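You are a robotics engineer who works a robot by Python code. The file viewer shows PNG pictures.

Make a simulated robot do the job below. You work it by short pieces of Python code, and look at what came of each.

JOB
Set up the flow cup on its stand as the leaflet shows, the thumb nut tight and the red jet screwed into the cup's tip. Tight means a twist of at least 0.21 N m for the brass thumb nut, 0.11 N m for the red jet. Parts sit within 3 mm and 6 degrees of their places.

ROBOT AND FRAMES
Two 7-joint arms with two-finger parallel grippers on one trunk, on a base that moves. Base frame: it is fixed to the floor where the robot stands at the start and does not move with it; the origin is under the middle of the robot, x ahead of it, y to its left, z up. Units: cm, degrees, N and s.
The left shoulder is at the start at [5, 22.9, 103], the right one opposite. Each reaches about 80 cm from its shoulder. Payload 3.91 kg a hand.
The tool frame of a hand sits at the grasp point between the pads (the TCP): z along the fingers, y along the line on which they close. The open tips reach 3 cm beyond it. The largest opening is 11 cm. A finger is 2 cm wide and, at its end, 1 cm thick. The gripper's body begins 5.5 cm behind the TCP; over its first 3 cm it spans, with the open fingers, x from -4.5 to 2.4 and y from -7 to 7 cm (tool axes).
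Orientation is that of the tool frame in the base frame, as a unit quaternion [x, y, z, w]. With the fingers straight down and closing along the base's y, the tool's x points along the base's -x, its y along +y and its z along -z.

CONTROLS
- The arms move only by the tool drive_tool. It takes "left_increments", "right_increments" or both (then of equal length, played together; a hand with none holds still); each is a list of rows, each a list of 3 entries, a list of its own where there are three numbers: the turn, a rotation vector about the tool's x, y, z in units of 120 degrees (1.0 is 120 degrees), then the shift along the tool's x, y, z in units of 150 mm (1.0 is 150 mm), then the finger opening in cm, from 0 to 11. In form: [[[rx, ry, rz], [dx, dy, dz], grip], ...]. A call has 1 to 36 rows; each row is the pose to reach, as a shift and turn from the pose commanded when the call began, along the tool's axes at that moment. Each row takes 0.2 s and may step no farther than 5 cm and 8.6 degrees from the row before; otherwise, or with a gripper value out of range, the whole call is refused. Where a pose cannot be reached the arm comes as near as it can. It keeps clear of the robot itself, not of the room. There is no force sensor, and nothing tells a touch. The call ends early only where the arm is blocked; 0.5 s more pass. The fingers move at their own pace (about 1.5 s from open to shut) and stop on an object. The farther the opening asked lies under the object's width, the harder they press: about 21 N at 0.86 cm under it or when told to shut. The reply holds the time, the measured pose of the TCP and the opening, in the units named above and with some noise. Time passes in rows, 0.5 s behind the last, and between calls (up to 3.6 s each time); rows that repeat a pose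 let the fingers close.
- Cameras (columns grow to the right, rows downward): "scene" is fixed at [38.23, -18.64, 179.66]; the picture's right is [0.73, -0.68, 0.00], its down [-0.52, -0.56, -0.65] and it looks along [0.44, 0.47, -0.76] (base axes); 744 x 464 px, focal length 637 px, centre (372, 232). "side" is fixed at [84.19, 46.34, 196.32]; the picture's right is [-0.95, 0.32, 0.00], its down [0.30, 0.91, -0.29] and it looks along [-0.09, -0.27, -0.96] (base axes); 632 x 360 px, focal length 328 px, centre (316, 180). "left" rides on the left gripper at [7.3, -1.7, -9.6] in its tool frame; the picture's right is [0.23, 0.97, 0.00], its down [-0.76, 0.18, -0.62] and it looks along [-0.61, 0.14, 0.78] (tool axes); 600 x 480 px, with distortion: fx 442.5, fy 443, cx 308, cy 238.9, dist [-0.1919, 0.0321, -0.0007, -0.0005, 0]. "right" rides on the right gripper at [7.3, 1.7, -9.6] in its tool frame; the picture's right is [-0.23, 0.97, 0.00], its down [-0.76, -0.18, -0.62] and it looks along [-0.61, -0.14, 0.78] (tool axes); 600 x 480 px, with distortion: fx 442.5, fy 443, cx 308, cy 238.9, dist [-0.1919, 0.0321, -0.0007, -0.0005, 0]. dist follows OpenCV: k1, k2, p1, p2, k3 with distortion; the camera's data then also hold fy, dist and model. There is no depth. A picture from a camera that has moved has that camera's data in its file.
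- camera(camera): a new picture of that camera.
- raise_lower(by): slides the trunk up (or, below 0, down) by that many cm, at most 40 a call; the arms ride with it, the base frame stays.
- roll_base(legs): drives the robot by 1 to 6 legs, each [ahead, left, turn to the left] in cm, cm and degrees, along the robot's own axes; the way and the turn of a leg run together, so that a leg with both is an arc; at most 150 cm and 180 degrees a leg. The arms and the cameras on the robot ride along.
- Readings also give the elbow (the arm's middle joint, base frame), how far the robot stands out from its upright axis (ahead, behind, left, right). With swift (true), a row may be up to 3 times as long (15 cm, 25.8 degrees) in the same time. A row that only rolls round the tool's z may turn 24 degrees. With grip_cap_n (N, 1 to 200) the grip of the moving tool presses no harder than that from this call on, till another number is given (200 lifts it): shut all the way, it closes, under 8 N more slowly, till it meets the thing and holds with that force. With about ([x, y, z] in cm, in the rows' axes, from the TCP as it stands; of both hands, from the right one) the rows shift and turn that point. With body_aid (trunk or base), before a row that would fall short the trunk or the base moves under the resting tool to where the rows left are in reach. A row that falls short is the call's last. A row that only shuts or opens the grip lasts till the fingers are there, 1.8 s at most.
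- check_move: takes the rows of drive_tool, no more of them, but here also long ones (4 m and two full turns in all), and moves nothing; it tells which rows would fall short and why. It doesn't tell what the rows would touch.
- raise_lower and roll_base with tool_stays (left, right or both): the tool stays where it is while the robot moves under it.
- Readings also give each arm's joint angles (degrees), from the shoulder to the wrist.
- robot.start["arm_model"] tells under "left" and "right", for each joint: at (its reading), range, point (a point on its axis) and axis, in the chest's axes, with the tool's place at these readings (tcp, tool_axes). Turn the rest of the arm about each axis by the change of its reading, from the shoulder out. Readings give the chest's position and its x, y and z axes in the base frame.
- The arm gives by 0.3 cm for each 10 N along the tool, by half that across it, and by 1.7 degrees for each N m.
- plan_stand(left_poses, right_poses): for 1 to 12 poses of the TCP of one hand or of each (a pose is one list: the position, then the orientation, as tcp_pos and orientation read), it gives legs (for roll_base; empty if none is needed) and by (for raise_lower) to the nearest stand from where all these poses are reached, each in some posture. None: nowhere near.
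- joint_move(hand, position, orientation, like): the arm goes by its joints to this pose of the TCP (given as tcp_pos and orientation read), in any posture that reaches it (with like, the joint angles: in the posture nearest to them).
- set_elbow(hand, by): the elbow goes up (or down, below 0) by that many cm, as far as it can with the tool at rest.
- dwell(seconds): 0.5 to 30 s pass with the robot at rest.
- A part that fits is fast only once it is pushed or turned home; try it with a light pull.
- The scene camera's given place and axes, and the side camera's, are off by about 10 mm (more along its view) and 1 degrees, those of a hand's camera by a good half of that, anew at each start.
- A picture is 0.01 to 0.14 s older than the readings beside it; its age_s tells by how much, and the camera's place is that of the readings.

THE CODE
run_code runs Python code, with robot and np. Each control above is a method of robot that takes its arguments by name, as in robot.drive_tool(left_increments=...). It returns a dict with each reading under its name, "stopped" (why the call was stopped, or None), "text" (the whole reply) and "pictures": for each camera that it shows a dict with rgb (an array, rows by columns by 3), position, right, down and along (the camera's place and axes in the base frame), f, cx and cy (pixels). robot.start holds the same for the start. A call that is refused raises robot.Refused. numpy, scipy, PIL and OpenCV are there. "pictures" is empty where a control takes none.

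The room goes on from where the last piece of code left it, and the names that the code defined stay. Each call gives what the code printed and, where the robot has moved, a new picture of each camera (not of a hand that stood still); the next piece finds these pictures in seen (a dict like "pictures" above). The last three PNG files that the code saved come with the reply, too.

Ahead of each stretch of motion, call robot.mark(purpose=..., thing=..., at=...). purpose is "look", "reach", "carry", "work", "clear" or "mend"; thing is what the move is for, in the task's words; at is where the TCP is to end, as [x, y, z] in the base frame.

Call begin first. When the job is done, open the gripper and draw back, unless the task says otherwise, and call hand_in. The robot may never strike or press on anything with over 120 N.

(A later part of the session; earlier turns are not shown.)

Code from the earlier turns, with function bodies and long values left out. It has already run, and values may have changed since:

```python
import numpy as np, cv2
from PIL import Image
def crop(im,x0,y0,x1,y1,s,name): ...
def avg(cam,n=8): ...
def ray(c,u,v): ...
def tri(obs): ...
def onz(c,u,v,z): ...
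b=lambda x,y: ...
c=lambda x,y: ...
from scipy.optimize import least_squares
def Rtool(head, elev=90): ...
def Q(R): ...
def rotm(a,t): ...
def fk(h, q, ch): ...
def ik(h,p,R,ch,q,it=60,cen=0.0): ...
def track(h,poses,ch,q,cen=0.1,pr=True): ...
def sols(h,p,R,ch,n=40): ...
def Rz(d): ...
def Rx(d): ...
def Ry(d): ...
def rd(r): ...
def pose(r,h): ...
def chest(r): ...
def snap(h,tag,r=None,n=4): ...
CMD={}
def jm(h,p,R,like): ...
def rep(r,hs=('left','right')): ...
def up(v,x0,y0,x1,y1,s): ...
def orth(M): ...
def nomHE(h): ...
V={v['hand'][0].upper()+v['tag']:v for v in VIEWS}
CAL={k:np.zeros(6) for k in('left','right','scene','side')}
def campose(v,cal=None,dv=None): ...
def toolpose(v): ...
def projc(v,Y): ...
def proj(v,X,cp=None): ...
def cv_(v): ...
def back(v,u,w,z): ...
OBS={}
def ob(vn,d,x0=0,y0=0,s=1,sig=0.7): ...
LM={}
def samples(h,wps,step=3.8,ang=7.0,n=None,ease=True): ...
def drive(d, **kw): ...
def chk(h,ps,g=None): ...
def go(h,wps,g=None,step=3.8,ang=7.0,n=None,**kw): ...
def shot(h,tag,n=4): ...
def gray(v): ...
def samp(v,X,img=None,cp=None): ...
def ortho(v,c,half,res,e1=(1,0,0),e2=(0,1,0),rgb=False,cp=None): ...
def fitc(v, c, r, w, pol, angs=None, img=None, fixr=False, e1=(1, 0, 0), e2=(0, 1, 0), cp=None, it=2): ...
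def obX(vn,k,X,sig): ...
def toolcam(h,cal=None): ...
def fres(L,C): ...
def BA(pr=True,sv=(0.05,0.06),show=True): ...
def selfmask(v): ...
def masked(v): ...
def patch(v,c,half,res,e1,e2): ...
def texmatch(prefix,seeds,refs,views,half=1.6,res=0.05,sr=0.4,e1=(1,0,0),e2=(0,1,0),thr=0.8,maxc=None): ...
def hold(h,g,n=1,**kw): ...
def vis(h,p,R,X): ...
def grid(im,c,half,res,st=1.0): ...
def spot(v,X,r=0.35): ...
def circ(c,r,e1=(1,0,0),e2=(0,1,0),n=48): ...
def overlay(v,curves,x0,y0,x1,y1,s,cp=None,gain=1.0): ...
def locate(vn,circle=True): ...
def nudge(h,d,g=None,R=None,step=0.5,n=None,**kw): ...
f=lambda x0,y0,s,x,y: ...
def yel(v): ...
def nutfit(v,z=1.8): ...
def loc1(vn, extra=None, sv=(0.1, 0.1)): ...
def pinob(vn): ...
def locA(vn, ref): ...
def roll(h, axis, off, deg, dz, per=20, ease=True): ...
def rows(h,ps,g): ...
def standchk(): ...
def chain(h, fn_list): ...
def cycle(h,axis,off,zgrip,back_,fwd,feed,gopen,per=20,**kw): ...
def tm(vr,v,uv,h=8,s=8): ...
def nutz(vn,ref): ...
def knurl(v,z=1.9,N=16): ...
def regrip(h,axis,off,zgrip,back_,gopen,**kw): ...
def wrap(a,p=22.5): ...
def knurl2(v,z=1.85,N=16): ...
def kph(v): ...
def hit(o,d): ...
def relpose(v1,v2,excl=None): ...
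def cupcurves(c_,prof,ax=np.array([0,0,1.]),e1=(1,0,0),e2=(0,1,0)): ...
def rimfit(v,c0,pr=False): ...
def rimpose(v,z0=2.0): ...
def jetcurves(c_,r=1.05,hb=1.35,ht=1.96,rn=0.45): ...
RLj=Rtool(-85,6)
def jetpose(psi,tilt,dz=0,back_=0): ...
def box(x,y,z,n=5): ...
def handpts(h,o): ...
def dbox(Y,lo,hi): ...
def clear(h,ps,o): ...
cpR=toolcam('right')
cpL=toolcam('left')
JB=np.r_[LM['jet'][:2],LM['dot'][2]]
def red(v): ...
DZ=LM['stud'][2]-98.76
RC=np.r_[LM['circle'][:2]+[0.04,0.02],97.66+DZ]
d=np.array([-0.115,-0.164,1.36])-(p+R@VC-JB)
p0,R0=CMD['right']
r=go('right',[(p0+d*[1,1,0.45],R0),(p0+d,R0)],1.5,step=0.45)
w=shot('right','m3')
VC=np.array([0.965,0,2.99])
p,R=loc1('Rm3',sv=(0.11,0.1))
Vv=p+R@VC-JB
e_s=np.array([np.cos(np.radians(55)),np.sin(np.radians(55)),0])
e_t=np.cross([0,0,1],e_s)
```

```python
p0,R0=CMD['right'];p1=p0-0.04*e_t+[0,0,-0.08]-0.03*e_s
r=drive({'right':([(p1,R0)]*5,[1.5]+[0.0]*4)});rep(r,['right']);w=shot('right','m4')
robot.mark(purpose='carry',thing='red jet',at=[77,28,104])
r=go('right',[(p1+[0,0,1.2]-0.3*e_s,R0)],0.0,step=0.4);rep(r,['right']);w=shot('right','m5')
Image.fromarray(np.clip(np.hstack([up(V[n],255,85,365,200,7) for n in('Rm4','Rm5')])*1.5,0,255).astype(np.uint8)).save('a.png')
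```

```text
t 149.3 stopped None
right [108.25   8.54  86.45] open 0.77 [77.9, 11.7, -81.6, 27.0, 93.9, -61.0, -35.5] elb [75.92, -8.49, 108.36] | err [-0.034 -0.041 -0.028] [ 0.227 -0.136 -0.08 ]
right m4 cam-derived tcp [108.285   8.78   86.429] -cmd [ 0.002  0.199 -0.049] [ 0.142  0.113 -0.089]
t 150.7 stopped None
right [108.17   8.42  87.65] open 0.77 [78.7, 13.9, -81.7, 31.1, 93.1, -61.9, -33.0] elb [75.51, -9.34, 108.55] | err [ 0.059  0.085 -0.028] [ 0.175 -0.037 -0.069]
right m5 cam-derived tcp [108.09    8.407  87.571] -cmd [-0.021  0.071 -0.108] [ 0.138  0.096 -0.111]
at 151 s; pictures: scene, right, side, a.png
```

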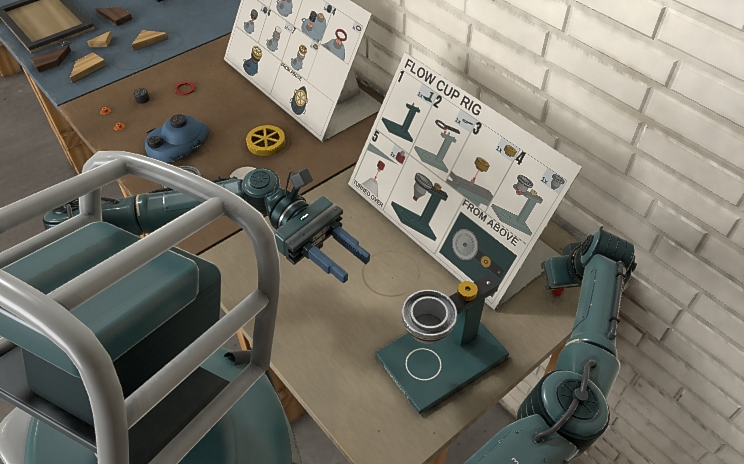

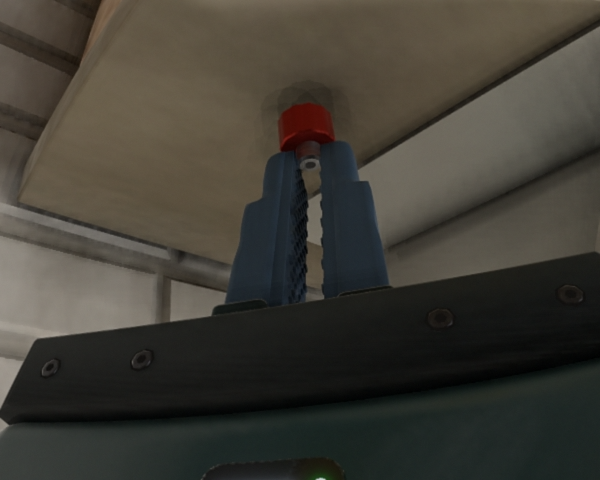

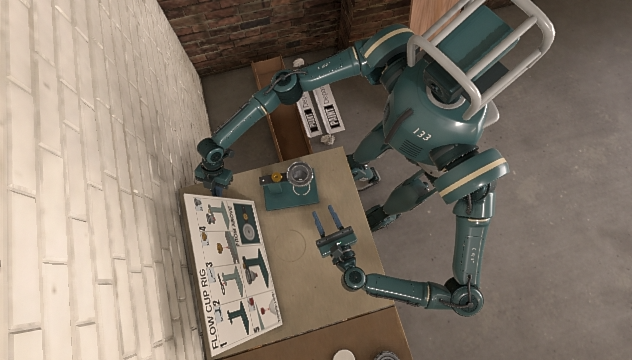

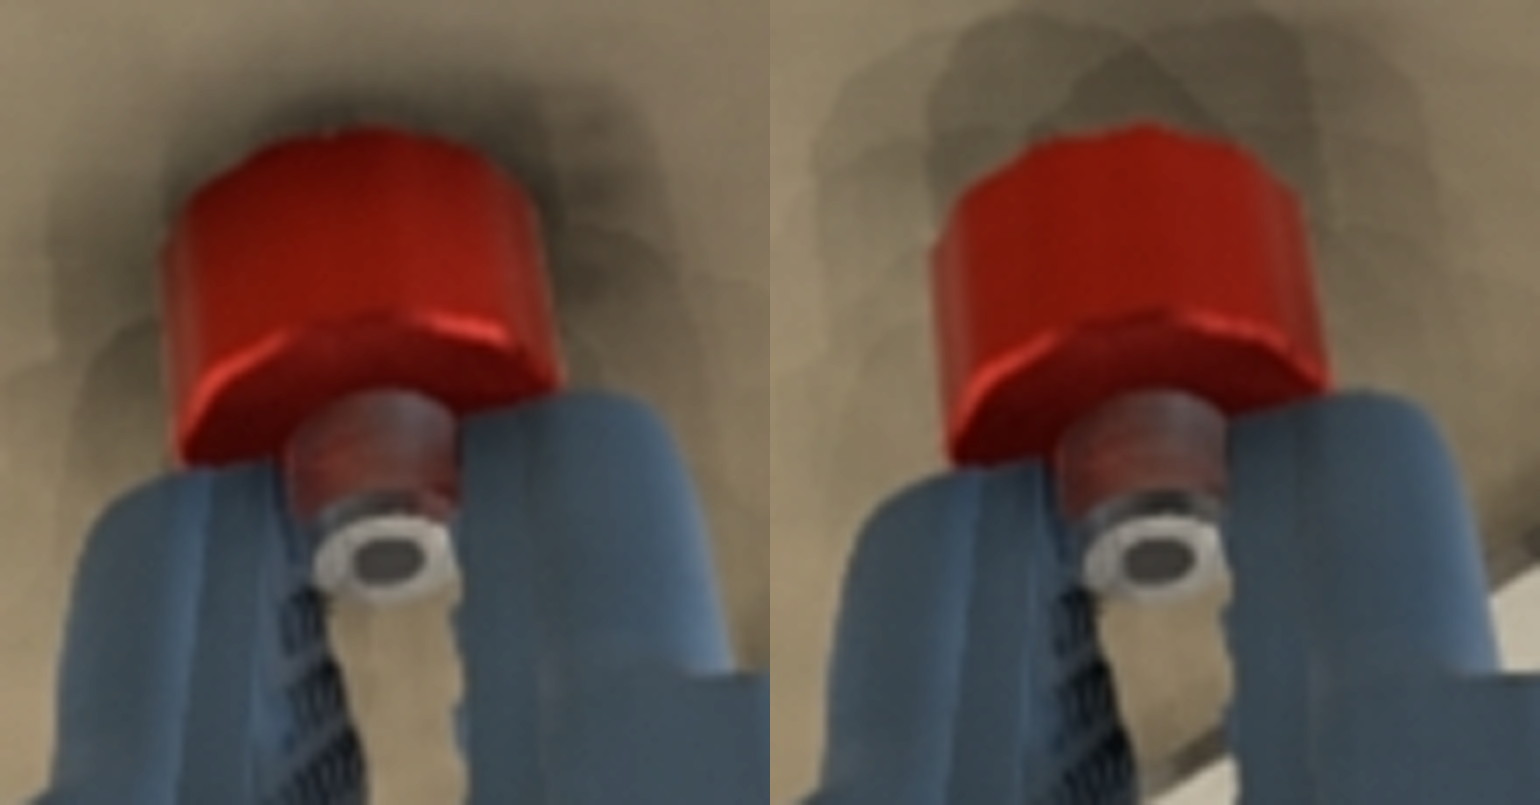

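```python
RJ=lambda psi:Rtool(psi,65)@Rz(180)
JSR=VC+RJ(55).T@(0.2*e_s+[0,0,-0.07])   # shoulder centre in the right tool frame
JSL=np.array([1.19,0,1.75])             # wanted in the left tool frame
pL,RL=toolpose(V['Lj4']);tgt=CMD['left'][0]+[-0.09,-0.08,-0.03]+RLj@JSL;print(tgt)
PH=tgt-RJ(95)@JSR;print(PH)
ps=samples('right',[((105,5,96),RJ(58)),((96,6,107),RJ(70)),((81,20,109.5),RJ(90)),(PH+[0,0,2.2],RJ(95))],step=3.2,ang=6);print(len(ps),clear('right',ps,1),chk('right',ps))
r=drive({'right':(ps,0.0)});rep(r);w=shot('right','p1');v=shot('left','p1')
Image.fromarray(np.hstack([np.clip(up(w,215,20,405,220,4)*1.3,0,255).astype(np.uint8),up(v,205,60,405,260,4)])).save('a.png')
```

```text
[ 76.873  29.062 100.971]
[ 76.924  28.475 104.158]
19 {'leaflet': 3.1, 'head': 7.0, 'nut': 5.7, 'column': 8.9, 'plate': 12.6, 'table': 4.0, 'cup': 6.6} every row is in reach
t 154.8 stopped None
left [76.72 30.93 99.93] open 3.96 [43.3, 55.4, -52.4, 103.0, 146.7, -55.8, 96.6] elb [48.09, 63.13, 101.48] | err [-0.08 -0.07 -0.07] [ 0.03  -0.094  0.104]
right [ 77.13  28.75 106.26] open 0.77 [95.0, 12.7, -79.7, 93.6, 97.5, -76.2, -4.1] elb [76.71, -9.04, 117.57] | err [ 0.206  0.275 -0.098] [-0.157  0.084 -0.165]
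right p1 cam-derived tcp [ 77.1    28.584 106.164] -cmd [ 0.177  0.109 -0.194] [-0.147  0.189 -0.137]
left p1 cam-derived tcp [ 76.657  30.844 100.   ] -cmd [-0.143 -0.156  0.   ] [-0.043 -0.194  0.044]
at 155 s; pictures: scene, right, side, a.png
```

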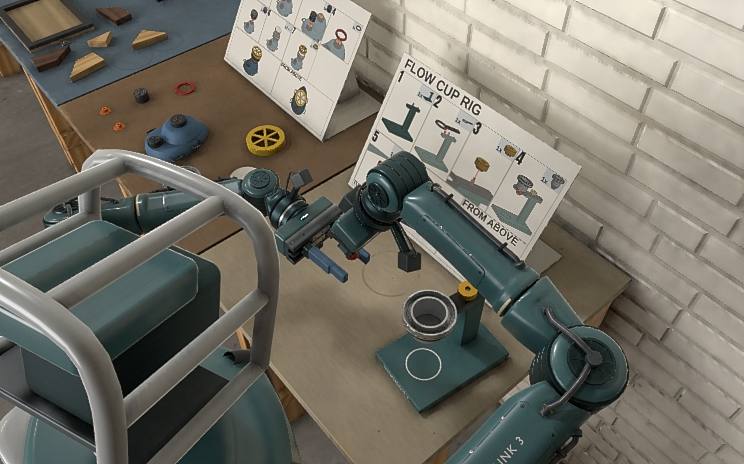

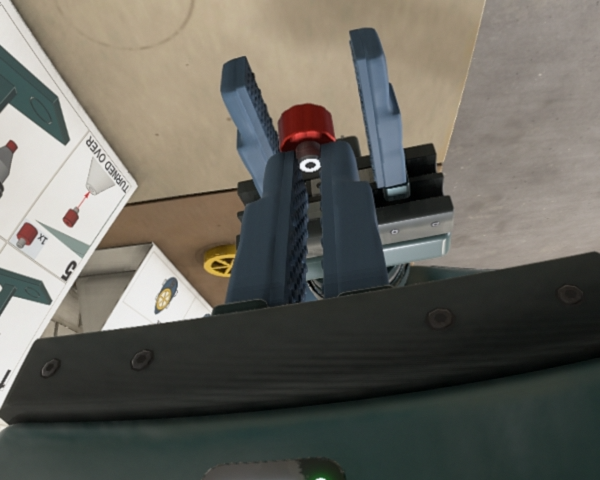

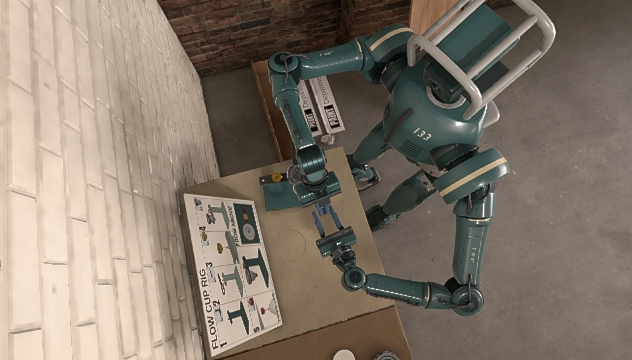

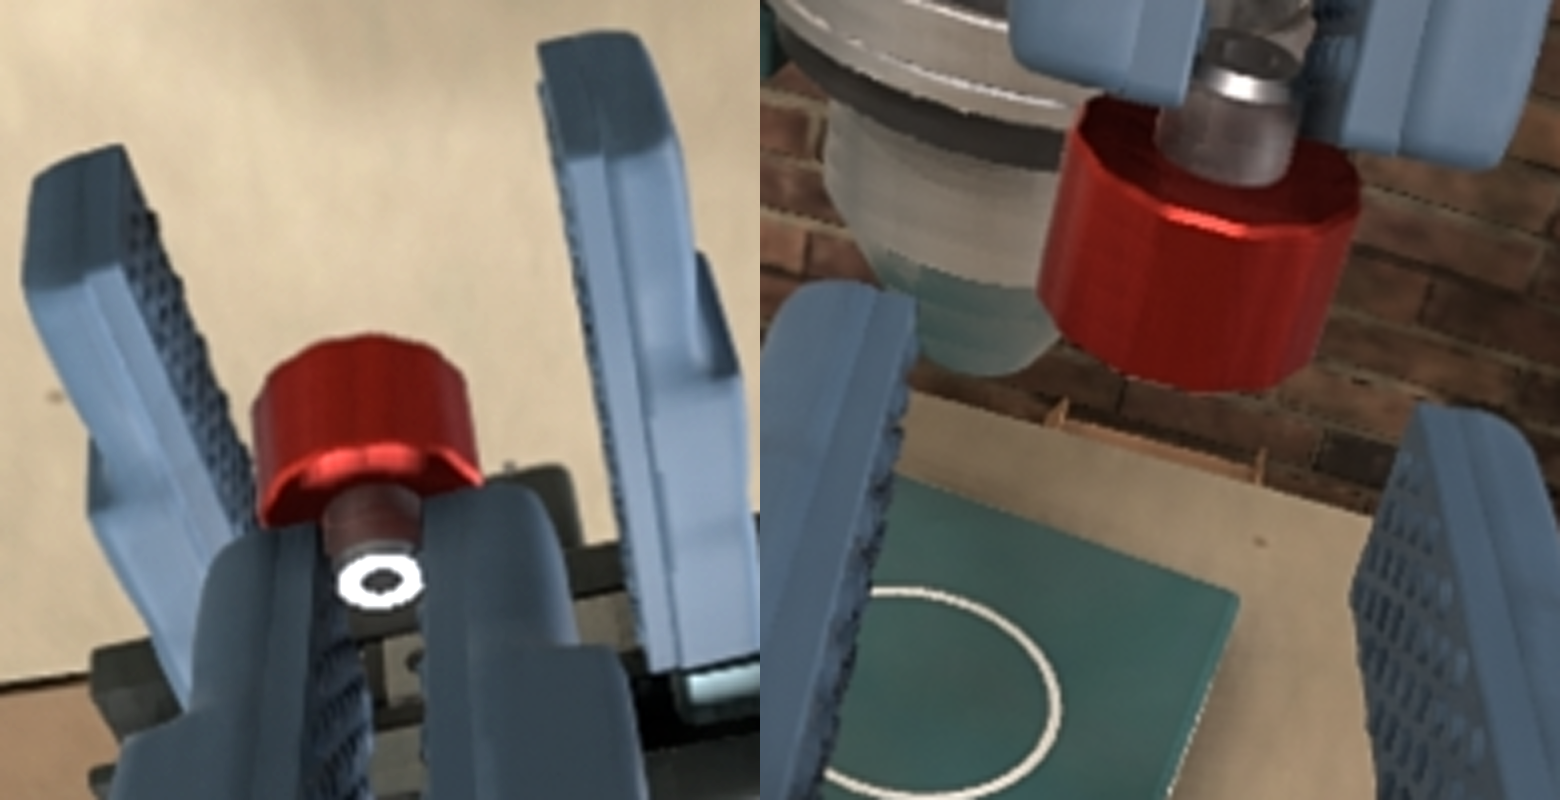

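```python
def relhands(v,w,Lc,jL,jR,op):
    pL,RL=toolpose(v);pR,RR=toolpose(w);Rrel=RL.T@RR;t0=RL.T@(pR-pL);up_=RJ(55).T@np.array([0,0,1.])
    def f_(x):
        t=x[:3];J=x[3:6];o=[]
        for (sx,sy),uv in Lc: o+=list((proj(w,Rrel.T@(np.array([sx*.965,sy*(op/2+.1),2.99])-t),cpR)-uv)/0.8)
        if jL is not None:o+=list((proj(v,t+Rrel@J,cpL)-jL)/0.6)
        o+=list((proj(w,J,cpR)-jR)/0.4)
        return np.r_[o,(t-t0)/0.25,(J-JSR-0.68*up_)/0.08]
    s=least_squares(f_,np.r_[t0,JSR+0.68*up_]);t=s.x[:3];J=s.x[3:]
    print('t',t,'readings',t0,'res',s.fun.round(1));top=t+Rrel@J;ax=Rrel@up_;print('jet top in L',top,'shoulder',top-0.68*ax,'axis',ax);return top,ax
fr=lambda x,y:np.array(f(215,20,4,x,y));fl=lambda x,y:np.array(f(205,60,4,x-760,y))
top,ax=relhands(V['Lp1'],V['Rp1'],[((-1,-1),fr(122,146)),((1,-1),fr(118,265)),((-1,1),fr(538,45))],fl(1245,55),fr(380,580),3.98)
e1=np.array([0,1.,0]);e2=np.cross(ax,e1)
def jetL(top,ax): 
    e1=np.array([0,1.,0]);e1=e1-ax*(e1@ax);e2=np.cross(ax,e1);return [circ(top-ax*d_,r_,e1,e2,n=36) for d_,r_ in((1.98,1.0),(0.68,1.0),(0,.36),(0.68,.45))]
Image.fromarray(overlay(V['Lp1'],jetL(top,ax),265,55,365,170,9,cp=cpL,gain=1.4)).save('a.png')
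```

```text
t [ 6.529 -0.221  1.68 ] readings [ 6.367 -0.264  1.64 ] res [-0.2 -0.1 -0.5  0.2  0.5  0.1 -0.1 -0.1  0.1 -0.   0.6  0.2  0.2  0.  -0.1  0.2]
jet top in L [ 3.96  -0.212  1.356] shoulder [ 3.284 -0.207  1.427] axis [ 0.994 -0.007 -0.106]
at 155 s; pictures: a.png
```

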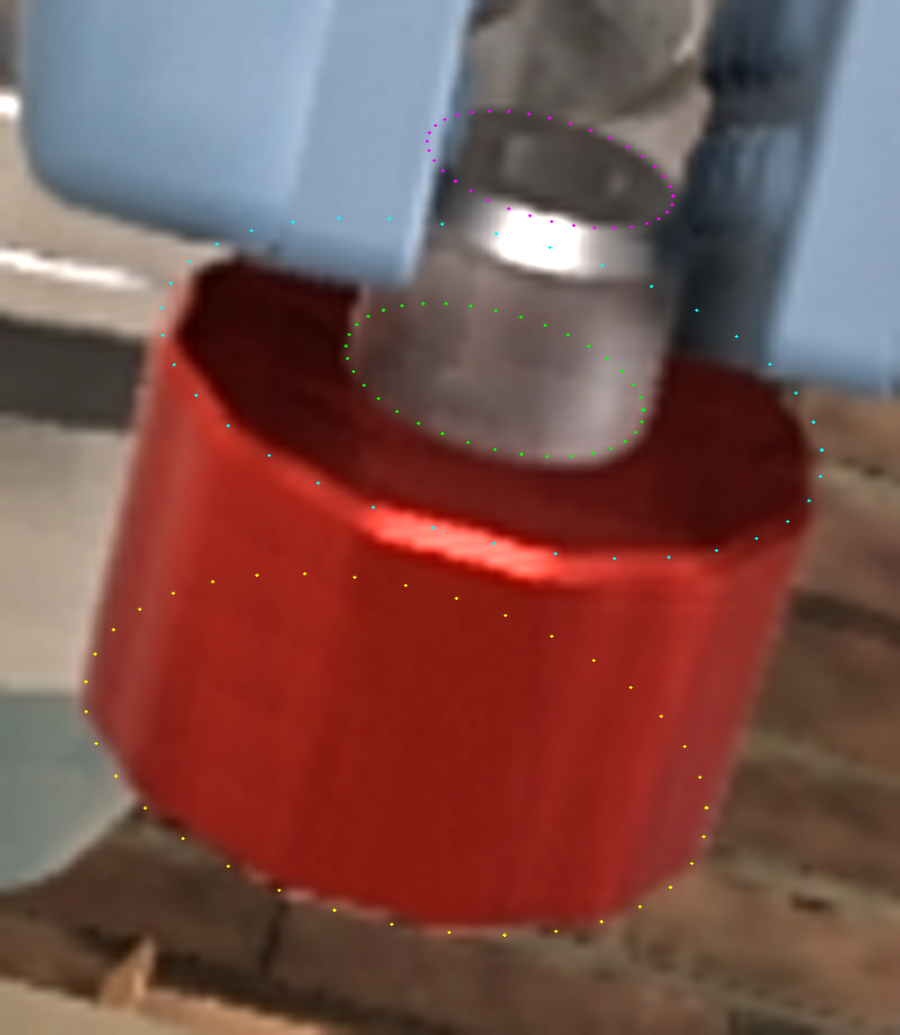

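```python
d=RLj@(JSL-(top-0.68*ax));print(d)
ps=samples('right',[(CMD['right'][0]+d*[1,1,0.4],RJ(95)),(CMD['right'][0]+d,RJ(95))],step=0.55)
r=drive({'right':(ps,0.0),'left':([CMD['left']]*len(ps),3.0)});rep(r);w=shot('right','p2');v=shot('left','p2')
Image.fromarray(np.hstack([np.clip(up(w,235,50,385,210,5)*1.3,0,255).astype(np.uint8),np.clip(up(v,225,100,385,260,5)*1.3,0,255).astype(np.uint8)])).save('a.png')
```

```text
[-0.198 -0.12  -2.116]
t 156.4 stopped None
left [76.72 30.92 99.93] open 2.96 [43.6, 55.5, -52.3, 103.2, 146.7, -55.8, 97.1] elb [48.06, 62.84, 101.52] | err [-0.08 -0.08 -0.07] [ 0.03  -0.094  0.104]
right [ 76.95  28.25 104.28] open 0.77 [94.3, 13.9, -82.0, 95.7, 96.8, -73.6, -3.6] elb [76.28, -9.4, 116.79] | err [ 0.224 -0.106  0.038] [-0.056 -0.009 -0.101]
right p2 cam-derived tcp [ 76.805  28.174 104.212] -cmd [ 0.079 -0.182 -0.031] [-0.159  0.209 -0.12 ]
left p2 cam-derived tcp [ 76.658  30.836 100.008] -cmd [-0.142 -0.164  0.008] [-0.03  -0.191  0.054]
at 156 s; pictures: scene, right, left, side, a.png
```

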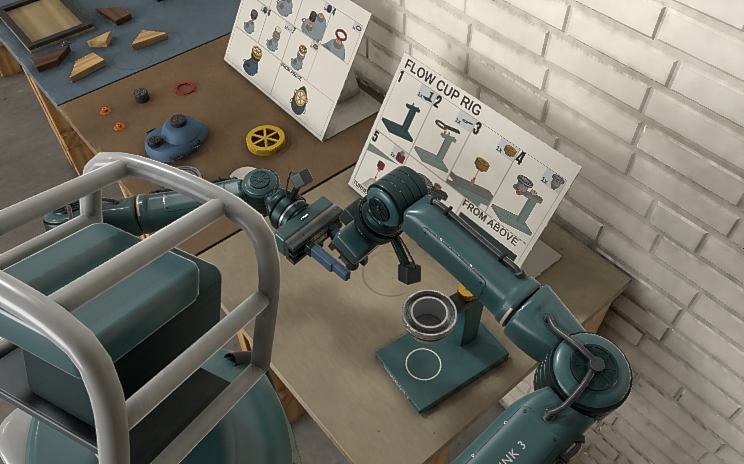

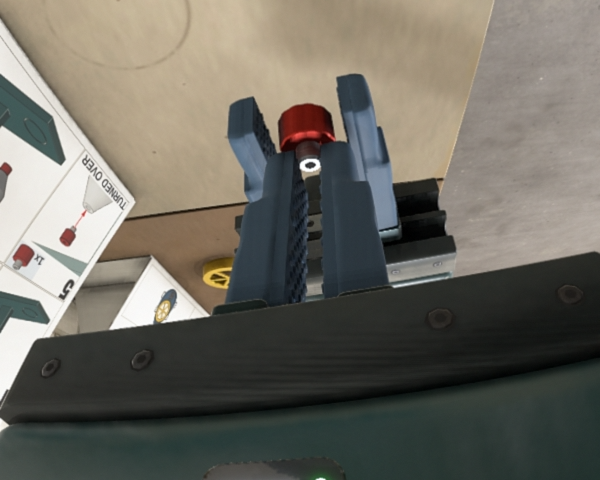

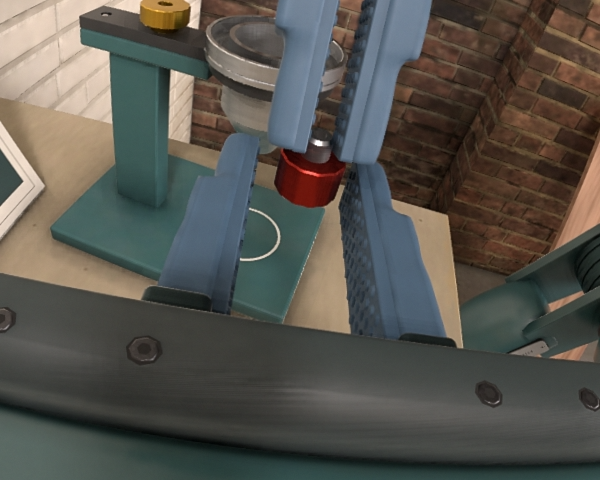

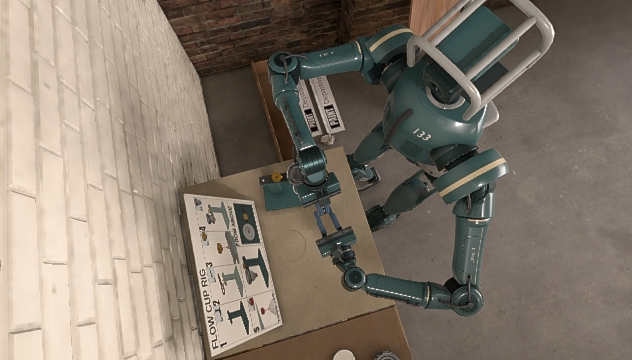

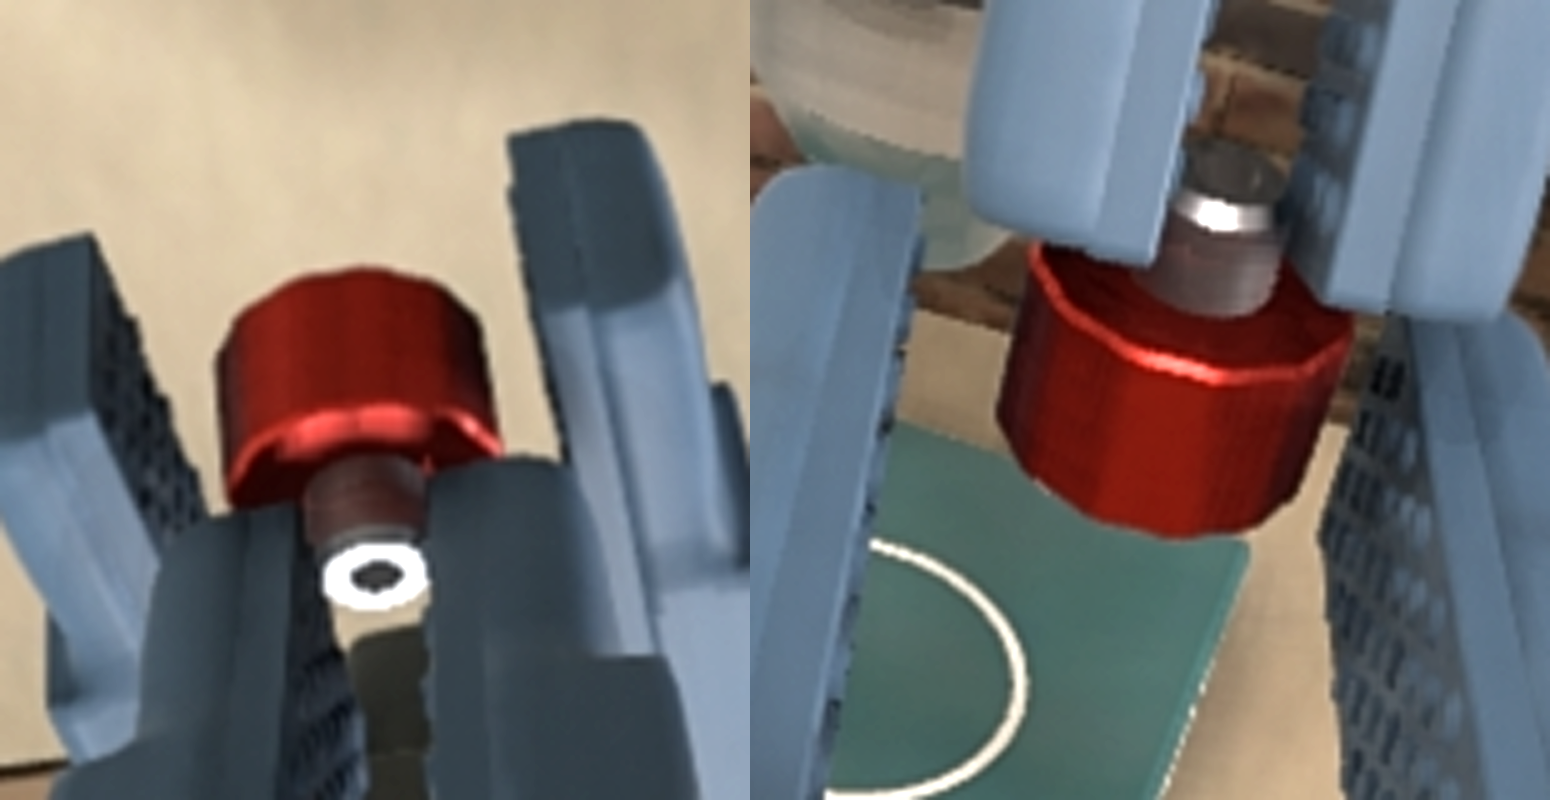

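```python
fr=lambda x,y:np.array(f(235,50,5,x,y));fl=lambda x,y:np.array(f(225,100,5,x-750,y))
top,ax=relhands(V['Lp2'],V['Rp2'],[((-1,-1),fr(92,232)),((1,-1),fr(88,411)),((-1,1),fr(506,134)),((1,1),fr(541,316))],fl(1232,170),fr(377,575),2.98)
Image.fromarray(overlay(V['Lp2'],jetL(top,ax),260,115,360,215,9,cp=cpL,gain=1.4)).save('a.png')
```

```text
t [4.583 0.119 2.221] readings [4.458 0.074 2.214] res [-0.6  0.6 -0.2  0.2  0.5  0.8 -0.2 -1.3 -0.4 -0.1  0.3 -0.   0.5  0.2  0.   0.   0.1  0. ]
jet top in L [2.025 0.146 1.905] shoulder [1.349 0.151 1.977] axis [ 0.994 -0.007 -0.106]
at 156 s; pictures: a.png
```

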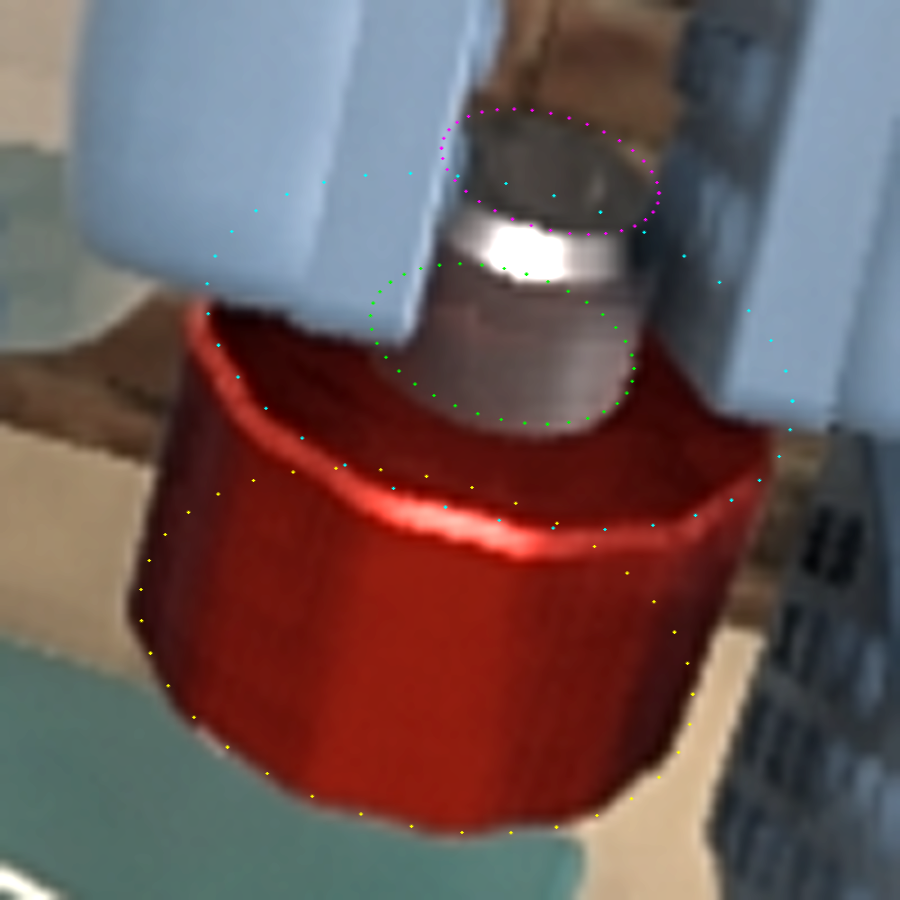

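```python
p1=CMD['right'][0]+RLj@np.array([-0.09,-0.08,-0.1])
robot.mark(purpose='reach',thing='red jet',at=CMD['left'][0].tolist())
r=drive({'right':([(p1,RJ(95))]*6,0.0),'left':([CMD['left']]*6,[3.0]*2+[0.0]*4)});rep(r);w=shot('right','p3');v=shot('left','p3')
Image.fromarray(np.hstack([np.clip(up(w,235,50,385,210,5)*1.3,0,255).astype(np.uint8),np.clip(up(v,225,100,385,260,5)*1.3,0,255).astype(np.uint8)])).save('a.png')
```

```text
t 158.0 stopped None
left [76.67 30.9  99.94] open 1.87 [43.6, 55.5, -52.3, 103.3, 146.7, -55.8, 97.0] elb [48.06, 62.84, 101.52] | err [-0.13 -0.1  -0.06] [ 0.034 -0.202 -0.017]
right [ 76.84  28.45 104.21] open 0.77 [94.4, 13.7, -82.0, 95.5, 96.6, -73.6, -3.5] elb [76.37, -9.07, 116.93] | err [ 0.044 -0.021  0.047] [-0.056 -0.009 -0.101]
right p3 cam-derived tcp [ 76.943  28.293 104.266] -cmd [ 0.146 -0.178  0.103] [-0.158 -0.107 -0.153]
left p3 cam-derived tcp [ 76.608  30.817 100.018] -cmd [-0.192 -0.183  0.018] [-0.031 -0.229 -0.047]
at 158 s; pictures: scene, left, side, a.png
```

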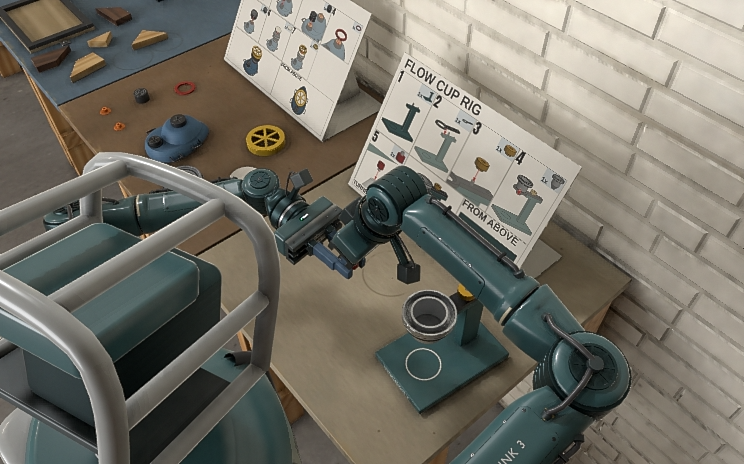

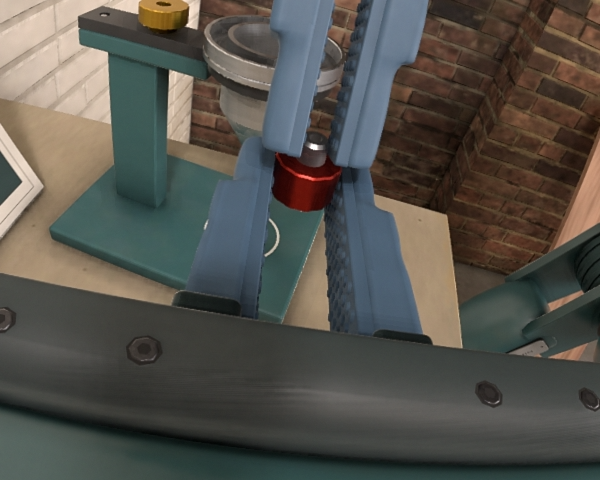

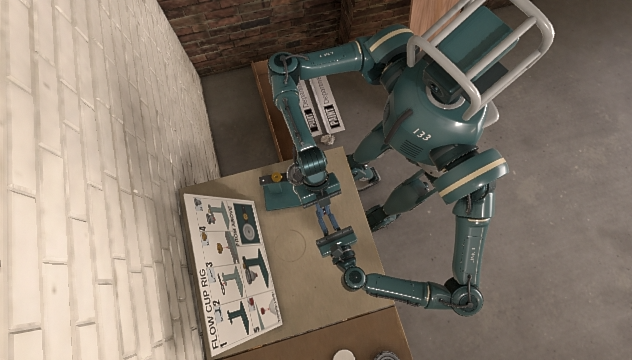

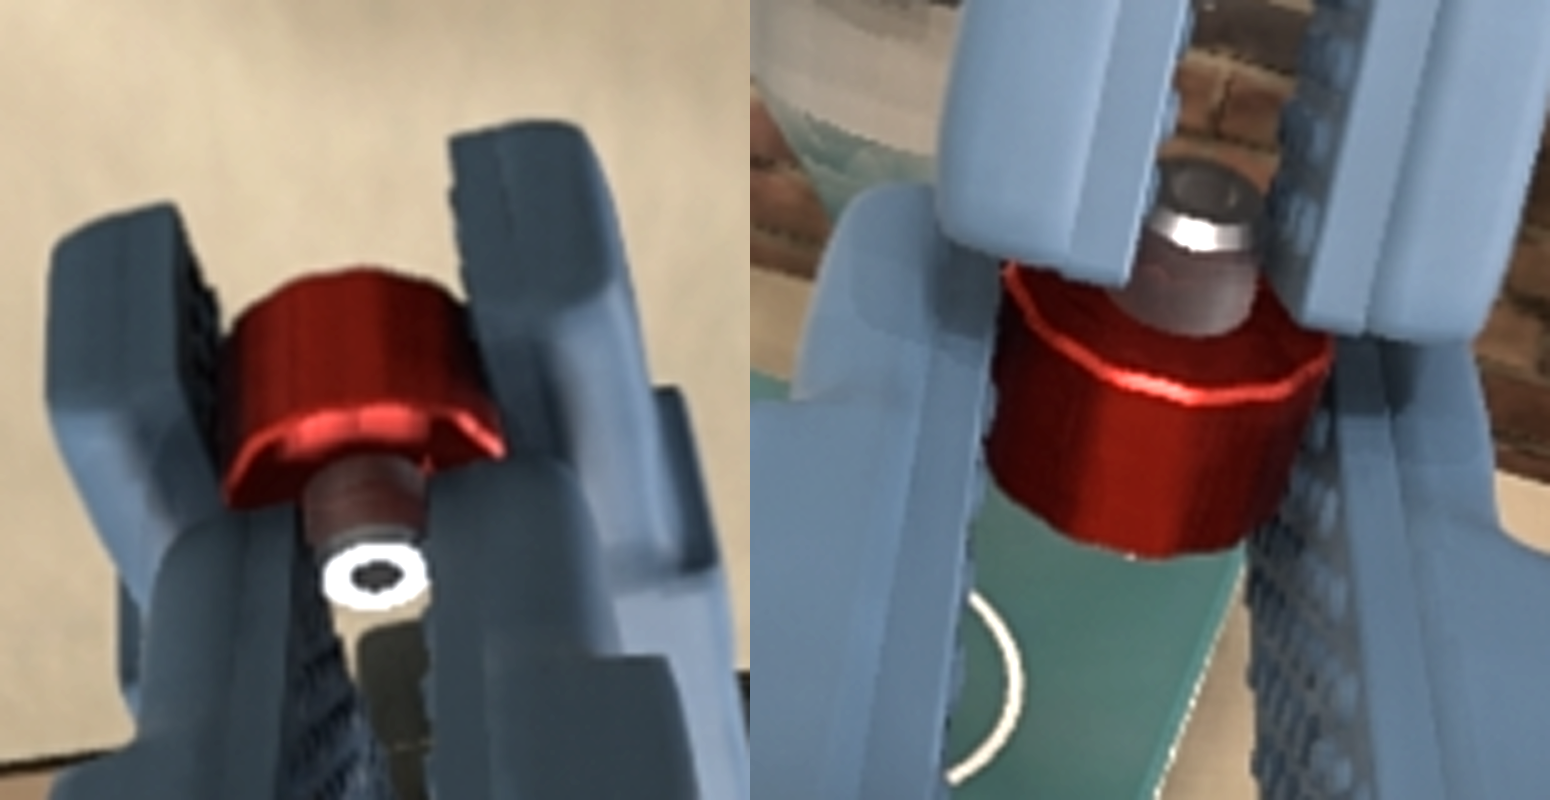

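```python
fr=lambda x,y:np.array(f(235,50,5,x,y));fl=lambda x,y:np.array(f(225,100,5,x-750,y))
top,ax=relhands(V['Lp3'],V['Rp3'],[((-1,-1),fr(174,201)),((1,-1),fr(173,379)),((-1,1),fr(446,138))],fl(1208,189),fr(377,575),1.9)
JTOP,JAX=top.copy(),ax.copy()
robot.mark(purpose='clear',thing='red jet',at=(CMD['right'][0]+[0,-1,3]).tolist())
p0,R0=CMD['right'];ps=[CMD['right']]*2+samples('right',[(p0+[0,-0.8,3.0],R0)],step=1.5)
r=drive({'right':(ps,2.4)});rep(r);w=shot('right','p4');v=shot('left','p4')
RIMZ=RC[2]+1.25;CAX=RC[:2].copy();ZG=RIMZ+2.0
Rs=Rtool(405);ps=samples('right',[((79,20,107),Rtool(330,84)),(np.r_[CAX,ZG+2.2],Rs)]);print(len(ps),clear('right',ps,9),chk('right',ps,9))
Image.fromarray(np.hstack([np.clip(up(w,235,10,385,170,5)*1.3,0,255).astype(np.uint8),overlay(v,jetL(top,ax),245,110,365,217,7.48,cp=cpL,gain=1.3)[:800]])).save('a.png')
```

```text
t [4.53  0.014 2.068] readings [ 4.489 -0.132  2.09 ] res [-1.   0.1 -0.   0.   1.  -0.1 -0.  -0.1  0.  -0.   0.2  0.6 -0.1 -0.1  0.1  0.3]
jet top in L [1.955 0.023 1.736] shoulder [1.279 0.025 1.808] axis [ 0.994 -0.002 -0.107]
t 160.0 stopped None
left [76.72 30.91 99.94] open 1.87 [43.6, 55.5, -52.3, 103.2, 146.7, -55.8, 97.1] elb [48.06, 62.84, 101.52] | err [-0.08 -0.09 -0.06] [-0.085 -0.093 -0.01 ]
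right [ 76.59  27.66 107.22] open 2.34 [96.7, 14.4, -79.4, 95.7, 99.2, -76.5, -3.3] elb [76.09, -9.6, 118.19] | err [-0.206 -0.011  0.057] [ 0.008 -0.068 -0.202]
right p4 cam-derived tcp [ 76.593  27.591 107.212] -cmd [-0.204 -0.08   0.048] [-0.069 -0.015 -0.201]
left p4 cam-derived tcp [ 76.656  30.825 100.009] -cmd [-0.144 -0.175  0.009] [-0.037 -0.194  0.04 ]
22 {'leaflet': 20.0, 'head': 2.5, 'nut': 1.5, 'column': 4.3, 'plate': 16.9, 'table': 18.3, 'cup': 1.3} every row is in reach
at 160 s; pictures: scene, right, side, a.png
```

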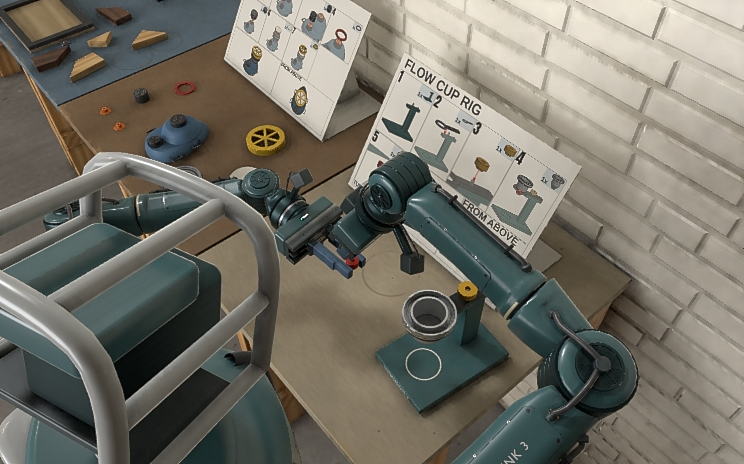

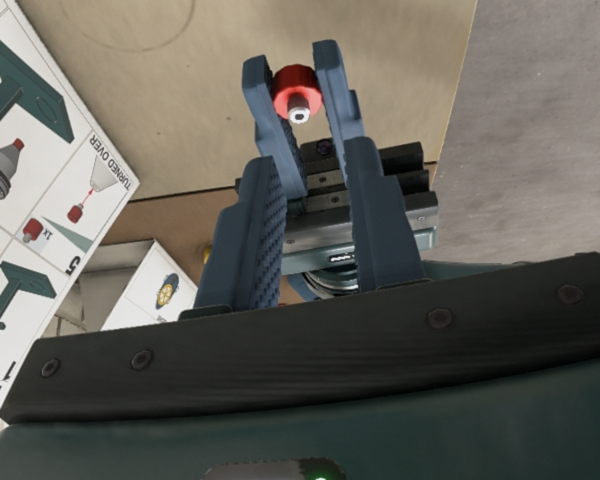

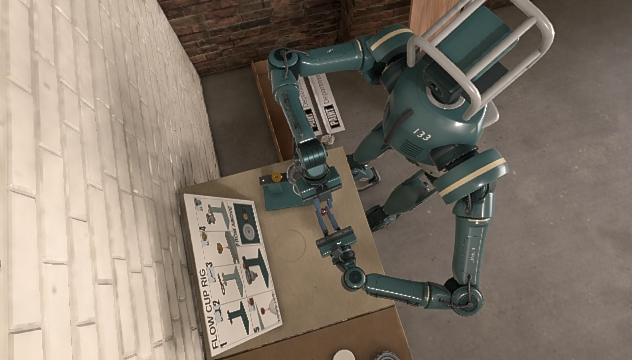

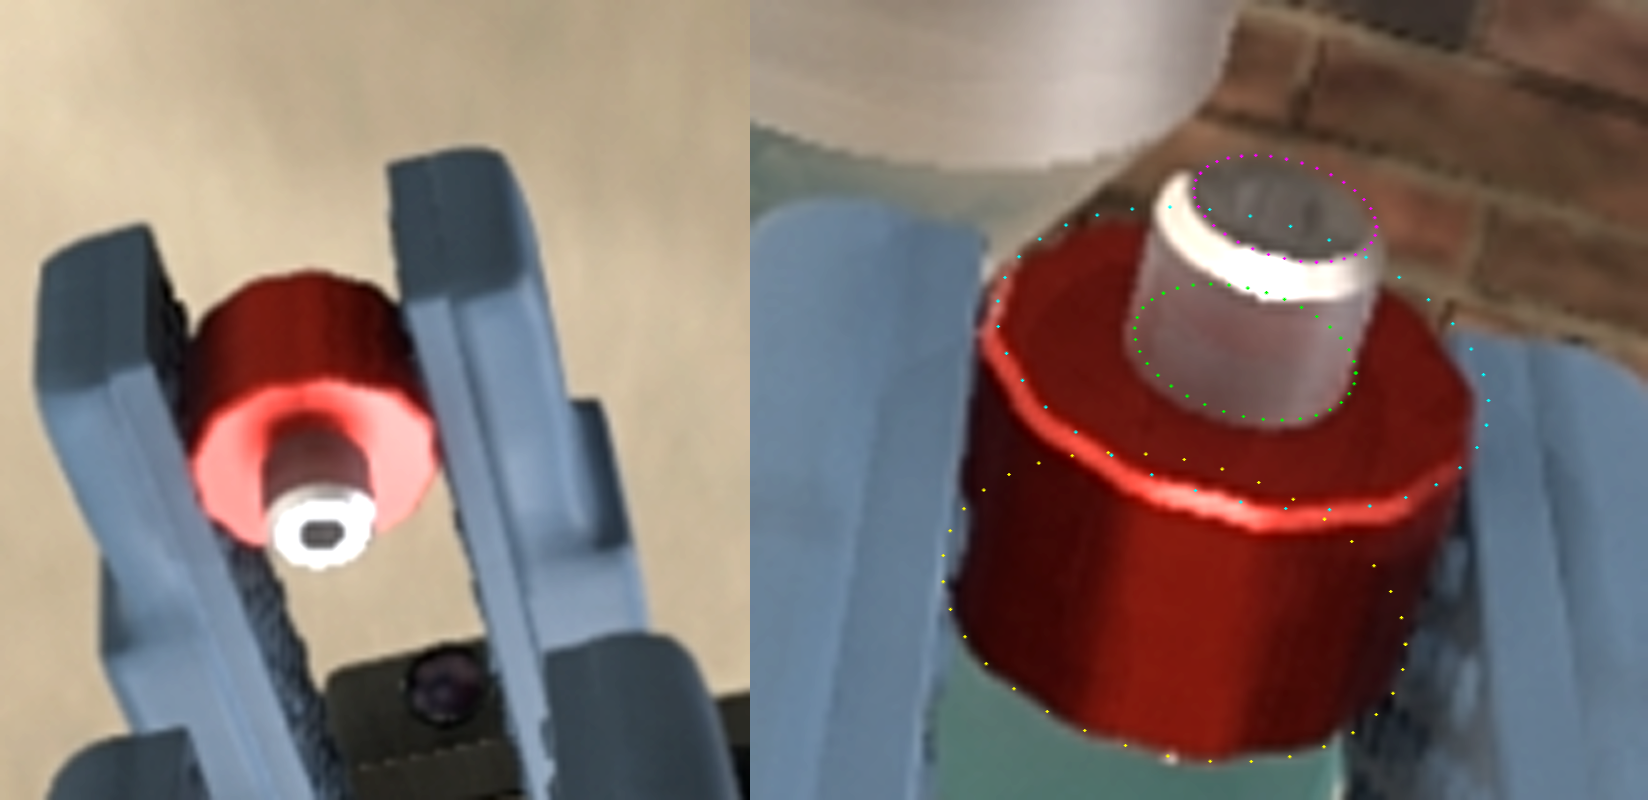

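```python
JTOP=np.array([1.95,-0.01,1.735])
robot.mark(purpose='reach',thing='flow cup',at=[*CAX,ZG])
r=drive({'right':(ps,[2.4]+[9.0]*(len(ps)-1))});rep(r,['right']);w=shot('right','q1');locate('Rq1');p,R=loc1('Rq1');co=rimpose(w,4.2);print('rim in tool',co,'world',p+R@co,'expected',CAX,RIMZ)
TIP=np.r_[CAX,RC[2]-5.99];PU=TIP-RLj@JTOP;print(TIP,PU)
psL=samples('left',[(PU+[-1.5,10,2.5],RLj),(PU+[-0.4,4.5,-0.7],RLj)],step=2.8);psL2=[(PU+[0,0,-0.7],RLj),(PU+[0,0,0.7],RLj)]
print(clear('left',psL+psL2,2),chk('left',psL+psL2))
```

```text
t 164.9 stopped None
right [ 79.88  14.91 103.13] open 9.02 [95.0, 23.2, -82.6, 99.5, 96.0, -98.4, -139.3] elb [75.77, -14.52, 117.41] | err [ 0.    -0.102 -0.065] [-0.106 -0.044  0.028]
right q1 cam-derived tcp [ 79.918  14.943 103.064] -cmd [ 0.038 -0.069 -0.131] [-0.023 -0.16   0.214]
_t {'Rq1': 6}
_l {}
Rq1 ['circle']
Rq1 7 tcp [ 79.929  14.945 103.092] +- [0.05 0.05 0.05] -cmd [ 0.049 -0.066 -0.103] [-0.041 -0.204  0.078]
rim in tool [ 0.064 -0.124  4.092] world [79.901 15.075 99.   ] expected [79.88  15.012] 98.99503552377408
[79.88  15.012 91.755] [79.702 16.933 89.997]
{'leaflet': 12.4, 'head': 4.2, 'nut': 6.4, 'column': 2.8, 'plate': 2.5, 'table': 3.3, 'cup': 1.9} every row is in reach
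at 165 s; pictures: scene, right, side
```

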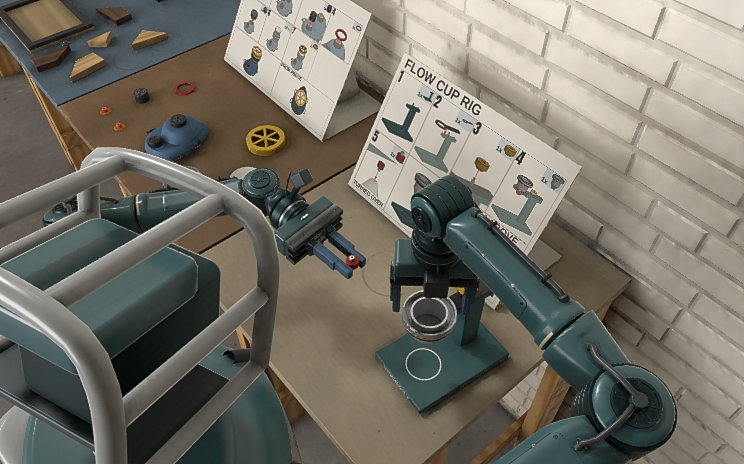

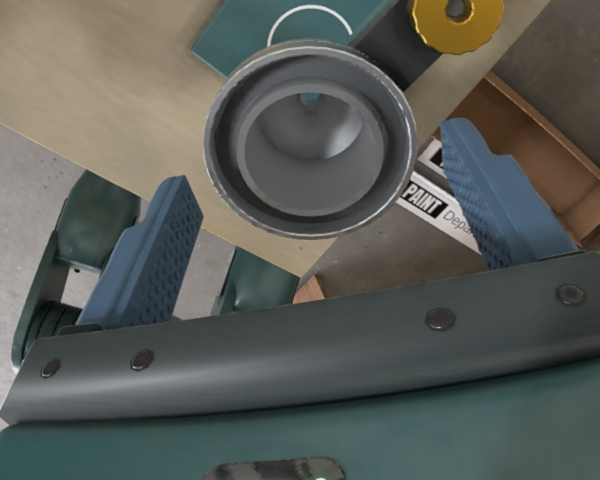

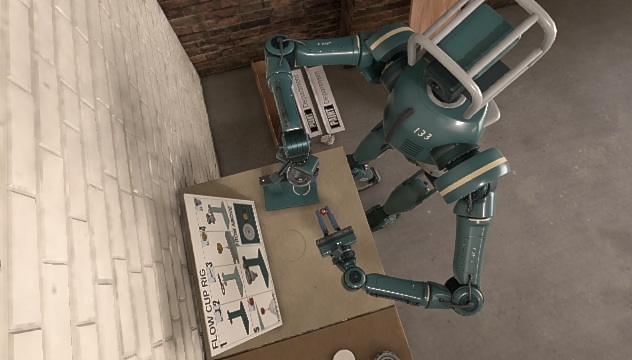

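```python
CAX=np.array([79.88,15.04]);Rs=Rtool(410)
r=go('right',[(np.r_[CAX+[-0.02,0.03],ZG+0.05],Rs)],9.0,step=0.8);rep(r,['right']);w=shot('right','q2');print(rimpose(w))
robot.mark(purpose='carry',thing='red jet',at=PU.tolist())
r=drive({'left':(psL,0.0)});rep(r);v=shot('left','r1');locate('Lr1');p,R=loc1('Lr1')
def cupmodel(c_): return [circ(np.r_[c_[:2],c_[2]],1.1,n=36),circ(np.r_[c_[:2],c_[2]+2.89],2.8,n=72),circ(RC-[0,0,.78],3.78,n=72)]
Image.fromarray(overlay(v,cupmodel(TIP),150,0,450,230,4.5,gain=1.3)).save('a.png')
```

```text
t 166.1 stopped None
right [ 79.88  15.01 101.13] open 9.02 [92.8, 23.3, -83.8, 100.0, 93.7, -96.9, -143.9] elb [75.48, -14.45, 116.5] | err [ 0.02  -0.06   0.085] [-0.256  0.007 -0.098]
right q2 cam-derived tcp [ 79.97   14.965 101.024] -cmd [ 0.11  -0.105 -0.021] [-0.058 -0.197 -0.234]
[ 0.031 -0.086  1.973]
t 167.9 stopped None
left [79.48 21.32 89.36] open 1.87 [38.6, 36.3, -59.3, 89.6, 137.0, -49.9, 88.7] elb [52.41, 55.85, 95.05] | err [ 0.178 -0.113  0.063] [ 0.086 -0.146  0.041]
right [ 79.87  15.01 101.16] open 9.02 [92.8, 23.3, -83.7, 100.0, 93.8, -96.9, -143.9] elb [75.48, -14.45, 116.5] | err [ 0.01  -0.06   0.115] [-0.104 -0.048 -0.202]
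left r1 cam-derived tcp [79.301 21.161 89.36 ] -cmd [-0.001 -0.272  0.063] [-0.051 -0.28   0.182]
_t {'Lr1': 2}
_l {}
Lr1 []
Lr1 1 tcp [79.323 21.315 89.348] +- [0.05 0.05 0.05] -cmd [ 0.021 -0.118  0.051] [-0.007 -0.262  0.122]
at 168 s; pictures: scene, right, left, side, a.png
```

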